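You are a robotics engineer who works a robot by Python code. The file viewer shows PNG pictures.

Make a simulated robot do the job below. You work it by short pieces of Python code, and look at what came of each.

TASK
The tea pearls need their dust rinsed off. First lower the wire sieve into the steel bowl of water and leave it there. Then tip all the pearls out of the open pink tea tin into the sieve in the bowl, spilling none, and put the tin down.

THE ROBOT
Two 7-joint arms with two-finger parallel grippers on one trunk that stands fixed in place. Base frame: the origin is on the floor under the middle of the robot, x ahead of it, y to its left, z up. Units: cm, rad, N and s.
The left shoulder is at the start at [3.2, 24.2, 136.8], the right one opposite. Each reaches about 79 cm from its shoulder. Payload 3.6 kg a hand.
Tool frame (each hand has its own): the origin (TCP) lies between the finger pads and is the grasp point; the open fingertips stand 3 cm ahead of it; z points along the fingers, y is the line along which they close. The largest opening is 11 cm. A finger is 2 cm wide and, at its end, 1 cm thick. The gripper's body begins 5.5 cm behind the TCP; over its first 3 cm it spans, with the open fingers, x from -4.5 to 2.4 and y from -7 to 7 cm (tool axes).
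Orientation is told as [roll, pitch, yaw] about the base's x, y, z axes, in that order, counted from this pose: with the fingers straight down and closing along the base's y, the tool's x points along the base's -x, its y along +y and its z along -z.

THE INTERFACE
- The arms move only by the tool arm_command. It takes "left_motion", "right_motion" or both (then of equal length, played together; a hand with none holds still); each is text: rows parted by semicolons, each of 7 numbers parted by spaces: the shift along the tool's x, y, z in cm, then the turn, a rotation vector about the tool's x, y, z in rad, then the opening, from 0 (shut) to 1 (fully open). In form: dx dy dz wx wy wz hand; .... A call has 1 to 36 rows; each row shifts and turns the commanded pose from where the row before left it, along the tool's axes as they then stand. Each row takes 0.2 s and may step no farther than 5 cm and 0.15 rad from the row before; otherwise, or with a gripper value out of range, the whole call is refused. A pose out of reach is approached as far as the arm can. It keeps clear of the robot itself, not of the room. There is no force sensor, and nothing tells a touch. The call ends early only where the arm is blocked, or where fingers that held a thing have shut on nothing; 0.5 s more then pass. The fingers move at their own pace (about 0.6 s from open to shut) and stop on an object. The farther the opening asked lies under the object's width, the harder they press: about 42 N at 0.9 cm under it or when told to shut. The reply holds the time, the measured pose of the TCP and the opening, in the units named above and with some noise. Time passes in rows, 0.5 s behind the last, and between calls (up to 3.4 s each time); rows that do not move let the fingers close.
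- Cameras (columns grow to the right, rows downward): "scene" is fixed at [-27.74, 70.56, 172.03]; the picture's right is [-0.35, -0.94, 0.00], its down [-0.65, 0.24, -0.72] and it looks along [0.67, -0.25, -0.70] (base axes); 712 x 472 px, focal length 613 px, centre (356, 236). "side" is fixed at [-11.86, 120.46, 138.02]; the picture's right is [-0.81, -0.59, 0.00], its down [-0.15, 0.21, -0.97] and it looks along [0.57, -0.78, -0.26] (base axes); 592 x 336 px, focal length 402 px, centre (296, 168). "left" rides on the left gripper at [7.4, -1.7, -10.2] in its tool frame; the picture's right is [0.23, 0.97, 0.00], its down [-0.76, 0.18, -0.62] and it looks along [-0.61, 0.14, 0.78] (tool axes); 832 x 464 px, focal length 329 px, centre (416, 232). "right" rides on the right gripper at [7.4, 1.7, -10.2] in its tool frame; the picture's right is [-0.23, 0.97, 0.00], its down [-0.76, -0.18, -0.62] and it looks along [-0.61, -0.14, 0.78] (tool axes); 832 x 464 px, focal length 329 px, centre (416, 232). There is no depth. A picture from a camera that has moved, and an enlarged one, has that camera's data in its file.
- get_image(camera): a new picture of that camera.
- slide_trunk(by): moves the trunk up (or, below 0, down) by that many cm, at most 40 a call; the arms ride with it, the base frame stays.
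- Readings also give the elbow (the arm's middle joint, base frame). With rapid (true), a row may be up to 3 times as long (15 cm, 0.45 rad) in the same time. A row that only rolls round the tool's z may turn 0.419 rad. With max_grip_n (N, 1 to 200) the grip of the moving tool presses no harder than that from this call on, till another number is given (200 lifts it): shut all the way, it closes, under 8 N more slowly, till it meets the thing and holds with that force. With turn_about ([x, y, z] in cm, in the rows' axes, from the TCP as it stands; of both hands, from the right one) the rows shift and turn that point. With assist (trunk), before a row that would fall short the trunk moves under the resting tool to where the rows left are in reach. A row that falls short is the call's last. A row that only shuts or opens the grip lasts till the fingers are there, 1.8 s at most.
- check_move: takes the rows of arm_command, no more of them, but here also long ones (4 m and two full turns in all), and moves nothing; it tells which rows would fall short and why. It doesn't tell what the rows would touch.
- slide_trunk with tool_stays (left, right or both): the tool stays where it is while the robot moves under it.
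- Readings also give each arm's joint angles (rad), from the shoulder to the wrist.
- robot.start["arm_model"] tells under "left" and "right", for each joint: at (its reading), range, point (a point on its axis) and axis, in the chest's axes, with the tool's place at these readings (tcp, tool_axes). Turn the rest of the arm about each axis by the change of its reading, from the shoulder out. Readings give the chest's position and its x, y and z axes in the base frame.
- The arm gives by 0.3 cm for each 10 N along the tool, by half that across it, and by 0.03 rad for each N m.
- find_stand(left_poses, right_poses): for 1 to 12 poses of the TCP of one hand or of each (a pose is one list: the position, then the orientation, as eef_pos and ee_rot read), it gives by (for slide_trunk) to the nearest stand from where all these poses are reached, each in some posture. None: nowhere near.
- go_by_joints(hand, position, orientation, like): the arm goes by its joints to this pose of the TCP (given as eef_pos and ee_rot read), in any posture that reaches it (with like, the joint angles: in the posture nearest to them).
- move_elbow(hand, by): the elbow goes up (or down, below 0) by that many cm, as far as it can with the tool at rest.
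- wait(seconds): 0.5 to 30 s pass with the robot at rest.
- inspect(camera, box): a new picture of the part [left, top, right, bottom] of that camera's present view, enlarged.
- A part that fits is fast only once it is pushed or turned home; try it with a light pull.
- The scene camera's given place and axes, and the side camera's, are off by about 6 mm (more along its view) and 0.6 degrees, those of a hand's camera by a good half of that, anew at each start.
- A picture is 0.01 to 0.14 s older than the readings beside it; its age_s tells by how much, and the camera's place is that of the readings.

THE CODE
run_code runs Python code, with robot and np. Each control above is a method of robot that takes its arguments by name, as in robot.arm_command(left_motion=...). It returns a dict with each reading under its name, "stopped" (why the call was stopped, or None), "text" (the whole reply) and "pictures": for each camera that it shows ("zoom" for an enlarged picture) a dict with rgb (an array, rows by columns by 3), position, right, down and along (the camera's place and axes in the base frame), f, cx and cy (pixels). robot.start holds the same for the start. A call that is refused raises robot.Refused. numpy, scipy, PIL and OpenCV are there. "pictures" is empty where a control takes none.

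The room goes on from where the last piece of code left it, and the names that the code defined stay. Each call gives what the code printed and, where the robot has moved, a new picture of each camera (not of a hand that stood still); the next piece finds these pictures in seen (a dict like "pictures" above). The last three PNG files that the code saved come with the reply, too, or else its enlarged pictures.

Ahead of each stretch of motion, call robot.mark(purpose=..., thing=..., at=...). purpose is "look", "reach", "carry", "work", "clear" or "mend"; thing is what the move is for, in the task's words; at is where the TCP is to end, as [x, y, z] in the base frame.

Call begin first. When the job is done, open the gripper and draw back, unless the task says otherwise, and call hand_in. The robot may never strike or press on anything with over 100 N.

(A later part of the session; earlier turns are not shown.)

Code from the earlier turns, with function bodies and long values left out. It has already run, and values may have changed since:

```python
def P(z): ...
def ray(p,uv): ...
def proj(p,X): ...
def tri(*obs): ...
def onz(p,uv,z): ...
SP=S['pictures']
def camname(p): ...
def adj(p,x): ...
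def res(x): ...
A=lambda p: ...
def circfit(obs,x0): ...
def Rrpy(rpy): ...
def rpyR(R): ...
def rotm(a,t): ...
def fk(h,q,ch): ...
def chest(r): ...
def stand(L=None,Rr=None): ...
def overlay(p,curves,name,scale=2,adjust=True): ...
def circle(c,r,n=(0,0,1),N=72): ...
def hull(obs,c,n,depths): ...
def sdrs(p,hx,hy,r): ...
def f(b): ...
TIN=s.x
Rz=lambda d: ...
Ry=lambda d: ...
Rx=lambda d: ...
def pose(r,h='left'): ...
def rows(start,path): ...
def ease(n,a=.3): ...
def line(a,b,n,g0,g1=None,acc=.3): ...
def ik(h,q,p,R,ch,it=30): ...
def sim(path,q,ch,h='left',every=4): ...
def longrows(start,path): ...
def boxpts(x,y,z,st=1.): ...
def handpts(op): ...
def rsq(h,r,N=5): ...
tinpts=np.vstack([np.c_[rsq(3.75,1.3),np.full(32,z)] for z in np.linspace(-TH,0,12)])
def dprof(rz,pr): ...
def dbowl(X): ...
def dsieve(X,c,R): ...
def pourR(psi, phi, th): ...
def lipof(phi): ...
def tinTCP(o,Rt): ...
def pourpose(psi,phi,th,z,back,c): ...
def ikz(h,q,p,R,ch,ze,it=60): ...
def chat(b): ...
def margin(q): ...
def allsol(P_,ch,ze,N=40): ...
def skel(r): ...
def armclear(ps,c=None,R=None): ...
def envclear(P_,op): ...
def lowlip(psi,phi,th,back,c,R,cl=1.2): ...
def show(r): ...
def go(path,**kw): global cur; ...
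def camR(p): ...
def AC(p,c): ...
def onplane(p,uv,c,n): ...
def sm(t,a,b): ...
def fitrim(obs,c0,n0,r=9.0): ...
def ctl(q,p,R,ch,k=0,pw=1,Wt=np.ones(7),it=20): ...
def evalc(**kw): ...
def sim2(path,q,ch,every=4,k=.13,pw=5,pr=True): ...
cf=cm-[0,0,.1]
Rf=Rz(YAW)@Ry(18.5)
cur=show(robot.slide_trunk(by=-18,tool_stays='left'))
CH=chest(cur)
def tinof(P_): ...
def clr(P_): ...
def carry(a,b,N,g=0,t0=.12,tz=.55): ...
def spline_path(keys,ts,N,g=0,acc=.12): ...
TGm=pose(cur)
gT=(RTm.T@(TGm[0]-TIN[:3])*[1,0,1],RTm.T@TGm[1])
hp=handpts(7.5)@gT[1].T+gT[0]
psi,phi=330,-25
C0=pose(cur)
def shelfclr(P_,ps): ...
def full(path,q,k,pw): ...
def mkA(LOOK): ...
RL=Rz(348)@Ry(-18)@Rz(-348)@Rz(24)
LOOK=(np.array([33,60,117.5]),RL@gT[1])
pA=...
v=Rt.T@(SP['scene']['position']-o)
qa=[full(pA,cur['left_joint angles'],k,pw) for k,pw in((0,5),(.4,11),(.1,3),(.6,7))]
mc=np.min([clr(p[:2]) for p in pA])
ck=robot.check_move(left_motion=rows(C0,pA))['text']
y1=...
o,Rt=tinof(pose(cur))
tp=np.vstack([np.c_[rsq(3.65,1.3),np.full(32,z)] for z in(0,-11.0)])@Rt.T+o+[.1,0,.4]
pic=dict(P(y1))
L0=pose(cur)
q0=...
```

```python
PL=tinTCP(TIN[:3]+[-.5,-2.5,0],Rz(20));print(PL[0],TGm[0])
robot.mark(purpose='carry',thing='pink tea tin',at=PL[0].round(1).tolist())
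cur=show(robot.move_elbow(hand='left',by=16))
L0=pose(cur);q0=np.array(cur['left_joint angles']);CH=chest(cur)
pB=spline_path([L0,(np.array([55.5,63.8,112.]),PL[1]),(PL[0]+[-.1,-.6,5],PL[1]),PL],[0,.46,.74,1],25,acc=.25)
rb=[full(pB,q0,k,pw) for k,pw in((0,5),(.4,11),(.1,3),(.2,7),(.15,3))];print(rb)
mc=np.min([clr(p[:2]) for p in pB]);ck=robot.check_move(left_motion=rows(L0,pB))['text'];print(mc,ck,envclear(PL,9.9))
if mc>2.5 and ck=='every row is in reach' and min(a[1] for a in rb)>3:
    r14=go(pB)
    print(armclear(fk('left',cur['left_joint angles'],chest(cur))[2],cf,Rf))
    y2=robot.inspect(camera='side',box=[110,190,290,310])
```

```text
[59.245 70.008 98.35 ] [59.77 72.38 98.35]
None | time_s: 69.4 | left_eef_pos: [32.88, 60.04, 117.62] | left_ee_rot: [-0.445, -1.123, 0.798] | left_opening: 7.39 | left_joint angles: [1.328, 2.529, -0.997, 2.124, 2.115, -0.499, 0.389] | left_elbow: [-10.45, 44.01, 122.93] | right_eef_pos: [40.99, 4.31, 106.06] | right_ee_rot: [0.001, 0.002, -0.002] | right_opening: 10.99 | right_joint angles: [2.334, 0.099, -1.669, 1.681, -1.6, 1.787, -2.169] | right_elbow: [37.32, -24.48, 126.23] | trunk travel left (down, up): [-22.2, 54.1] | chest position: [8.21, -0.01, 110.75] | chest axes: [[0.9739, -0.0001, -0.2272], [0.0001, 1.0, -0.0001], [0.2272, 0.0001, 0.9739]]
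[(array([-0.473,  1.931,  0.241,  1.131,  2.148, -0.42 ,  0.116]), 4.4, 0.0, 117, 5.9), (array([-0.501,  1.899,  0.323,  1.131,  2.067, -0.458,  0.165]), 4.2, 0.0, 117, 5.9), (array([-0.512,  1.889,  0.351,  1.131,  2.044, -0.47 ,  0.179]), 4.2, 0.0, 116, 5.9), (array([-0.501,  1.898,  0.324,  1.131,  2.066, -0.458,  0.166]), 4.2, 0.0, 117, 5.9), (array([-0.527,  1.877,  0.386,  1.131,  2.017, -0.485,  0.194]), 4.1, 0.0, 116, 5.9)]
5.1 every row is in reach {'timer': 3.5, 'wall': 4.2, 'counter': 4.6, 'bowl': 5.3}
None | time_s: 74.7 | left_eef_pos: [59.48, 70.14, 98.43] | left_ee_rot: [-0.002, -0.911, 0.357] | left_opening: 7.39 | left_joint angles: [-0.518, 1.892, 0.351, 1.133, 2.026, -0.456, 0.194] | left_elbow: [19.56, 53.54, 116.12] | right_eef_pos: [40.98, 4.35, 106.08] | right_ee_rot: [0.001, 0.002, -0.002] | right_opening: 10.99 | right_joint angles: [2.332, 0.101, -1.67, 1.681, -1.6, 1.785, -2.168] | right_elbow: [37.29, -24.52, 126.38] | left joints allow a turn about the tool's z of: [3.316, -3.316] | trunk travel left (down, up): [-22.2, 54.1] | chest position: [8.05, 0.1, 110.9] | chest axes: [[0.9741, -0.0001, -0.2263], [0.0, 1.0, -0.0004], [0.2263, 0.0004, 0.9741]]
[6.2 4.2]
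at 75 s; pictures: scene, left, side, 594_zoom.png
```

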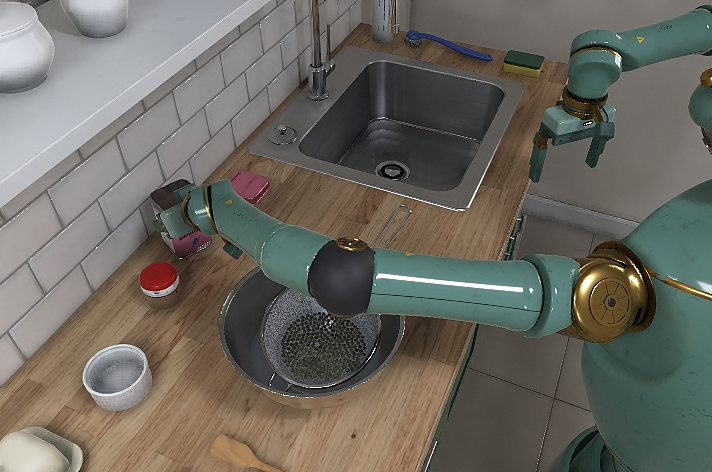

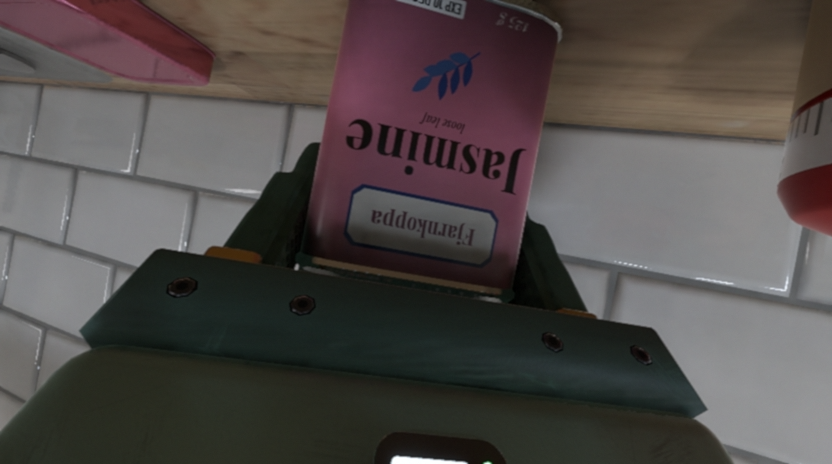

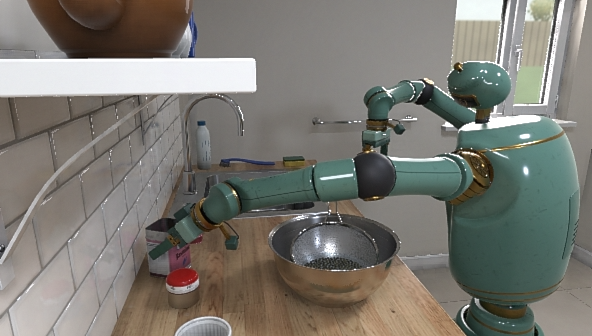

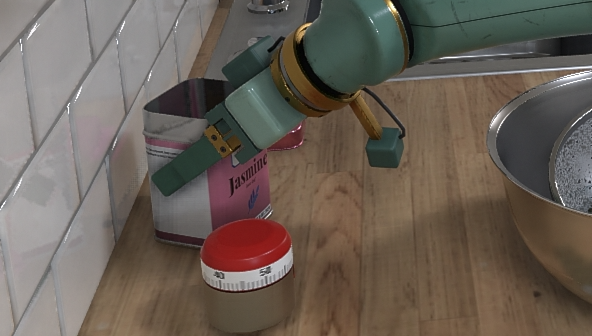

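```python
E0=pose(cur);ax=Rz(20.4)[:,0]
END=(np.array([50,61,117.]),E0[1])
pC=spline_path([E0,(E0[0]-ax*2+[0,0,8.5],E0[1]),(np.array([55,65,113.]),E0[1]),END],[0,.38,.7,1],13,g=1,acc=.3)
o,Rt=tinof(E0);Xt=tinpts@Rt.T+o
from scipy.spatial import cKDTree
tr=cKDTree(Xt);dt=[round(float(tr.query(handpts(11)@R.T+p)[0].min()),1) for p,R,g in pC];print(dt,envclear(E0,11))
rb=[full(pC,cur['left_joint angles'],k,pw) for k,pw in((0,5),(.4,11),(.1,3),(.2,7),(.15,3))];print(rb)
path=[(*E0,1)]+pC
ck=robot.check_move(left_motion=rows(E0,path))['text'];eb=min(envclear(p[:2],11)['bowl'] for p in pC);print(ck,eb)
if min(dt)>.7 and ck=='every row is in reach' and min(a[1] for a in rb)>3 and eb>2:
    robot.mark(purpose='clear',thing='pink tea tin',at=END[0].round(1).tolist())
    r15=go(path)
    y1=robot.inspect(camera='scene',box=[210,240,420,410]);y2=robot.inspect(camera='side',box=[110,170,420,330]);y3=robot.inspect(camera='scene',box=[130,165,250,270])
```

```text
[1.3, 1.7, 1.7, 1.7, 2.3, 3.8, 5.4, 7.3, 9.0, 10.9, 12.6, 13.8, 14.2] {'timer': 3.5, 'wall': 3.7, 'counter': 4.6, 'bowl': 5.4}
[(array([ 0.715,  1.877, -0.178,  1.664,  1.849, -1.195,  0.774]), 4.6, 0.0, 117, 5.0), (array([ 0.725,  1.861, -0.171,  1.664,  1.842, -1.217,  0.78 ]), 4.6, 0.0, 117, 5.0), (array([ 0.777,  1.779, -0.139,  1.664,  1.809, -1.326,  0.807]), 4.6, 0.0, 117, 5.0), (array([ 0.738,  1.84 , -0.162,  1.664,  1.833, -1.244,  0.787]), 4.6, 0.0, 117, 5.0), (array([ 0.816,  1.726, -0.124,  1.664,  1.79 , -1.397,  0.822]), 4.6, 0.0, 116, 5.0)]
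every row is in reach 4.8
None | time_s: 78.1 | left_eef_pos: [49.9, 61.01, 117.03] | left_ee_rot: [-0.002, -0.911, 0.357] | left_opening: 10.94 | left_joint angles: [0.71, 1.901, -0.197, 1.67, 1.859, -1.162, 0.766] | left_elbow: [8.16, 53.98, 120.41] | right_eef_pos: [40.99, 4.32, 106.07] | right_ee_rot: [0.001, 0.002, -0.002] | right_opening: 10.99 | right_joint angles: [2.332, 0.101, -1.669, 1.681, -1.6, 1.785, -2.168] | right_elbow: [37.29, -24.52, 126.38] | left joints allow a turn about the tool's z of: [3.84, -2.967] | trunk travel left (down, up): [-22.2, 54.1] | chest position: [8.05, 0.07, 110.88] | chest axes: [[0.974, -0.0001, -0.2265], [0.0, 1.0, -0.0002], [0.2265, 0.0002, 0.974]]
at 78 s; pictures: scene, left, side, 598_zoom.png, 599_zoom.png, 600_zoom.png
```

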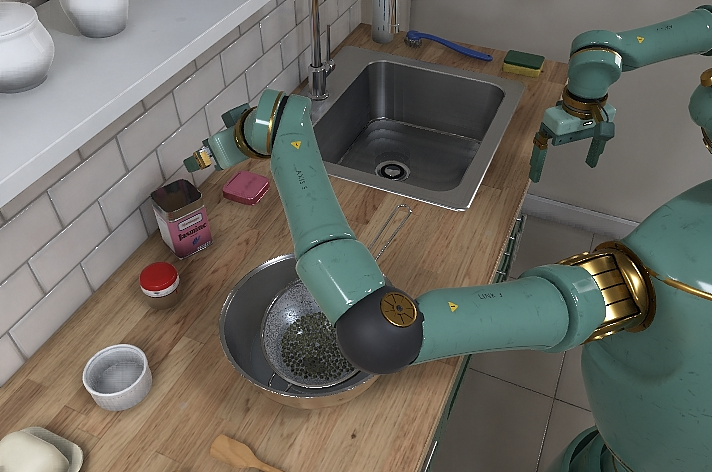

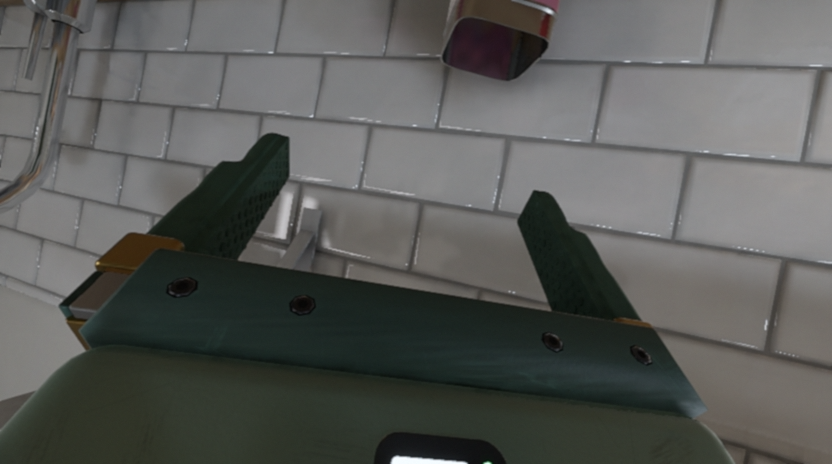

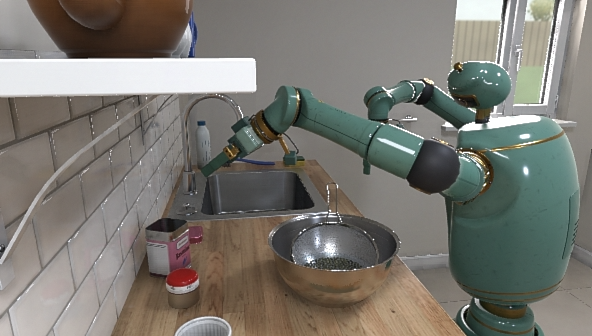

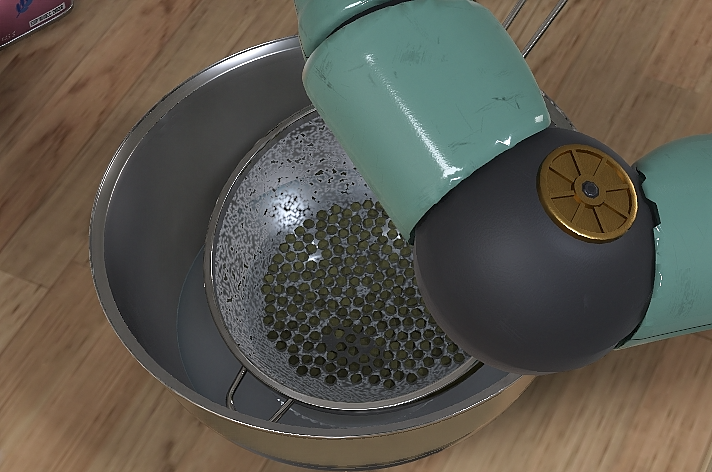

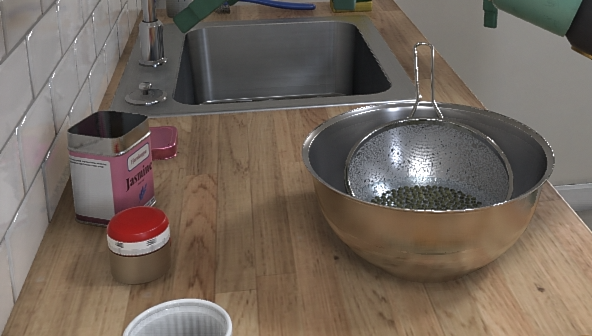

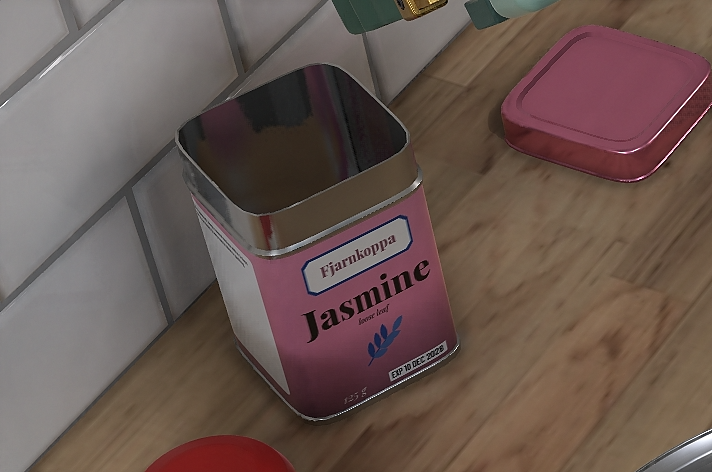

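Request:
hand_in()

```text
Handed in.
```

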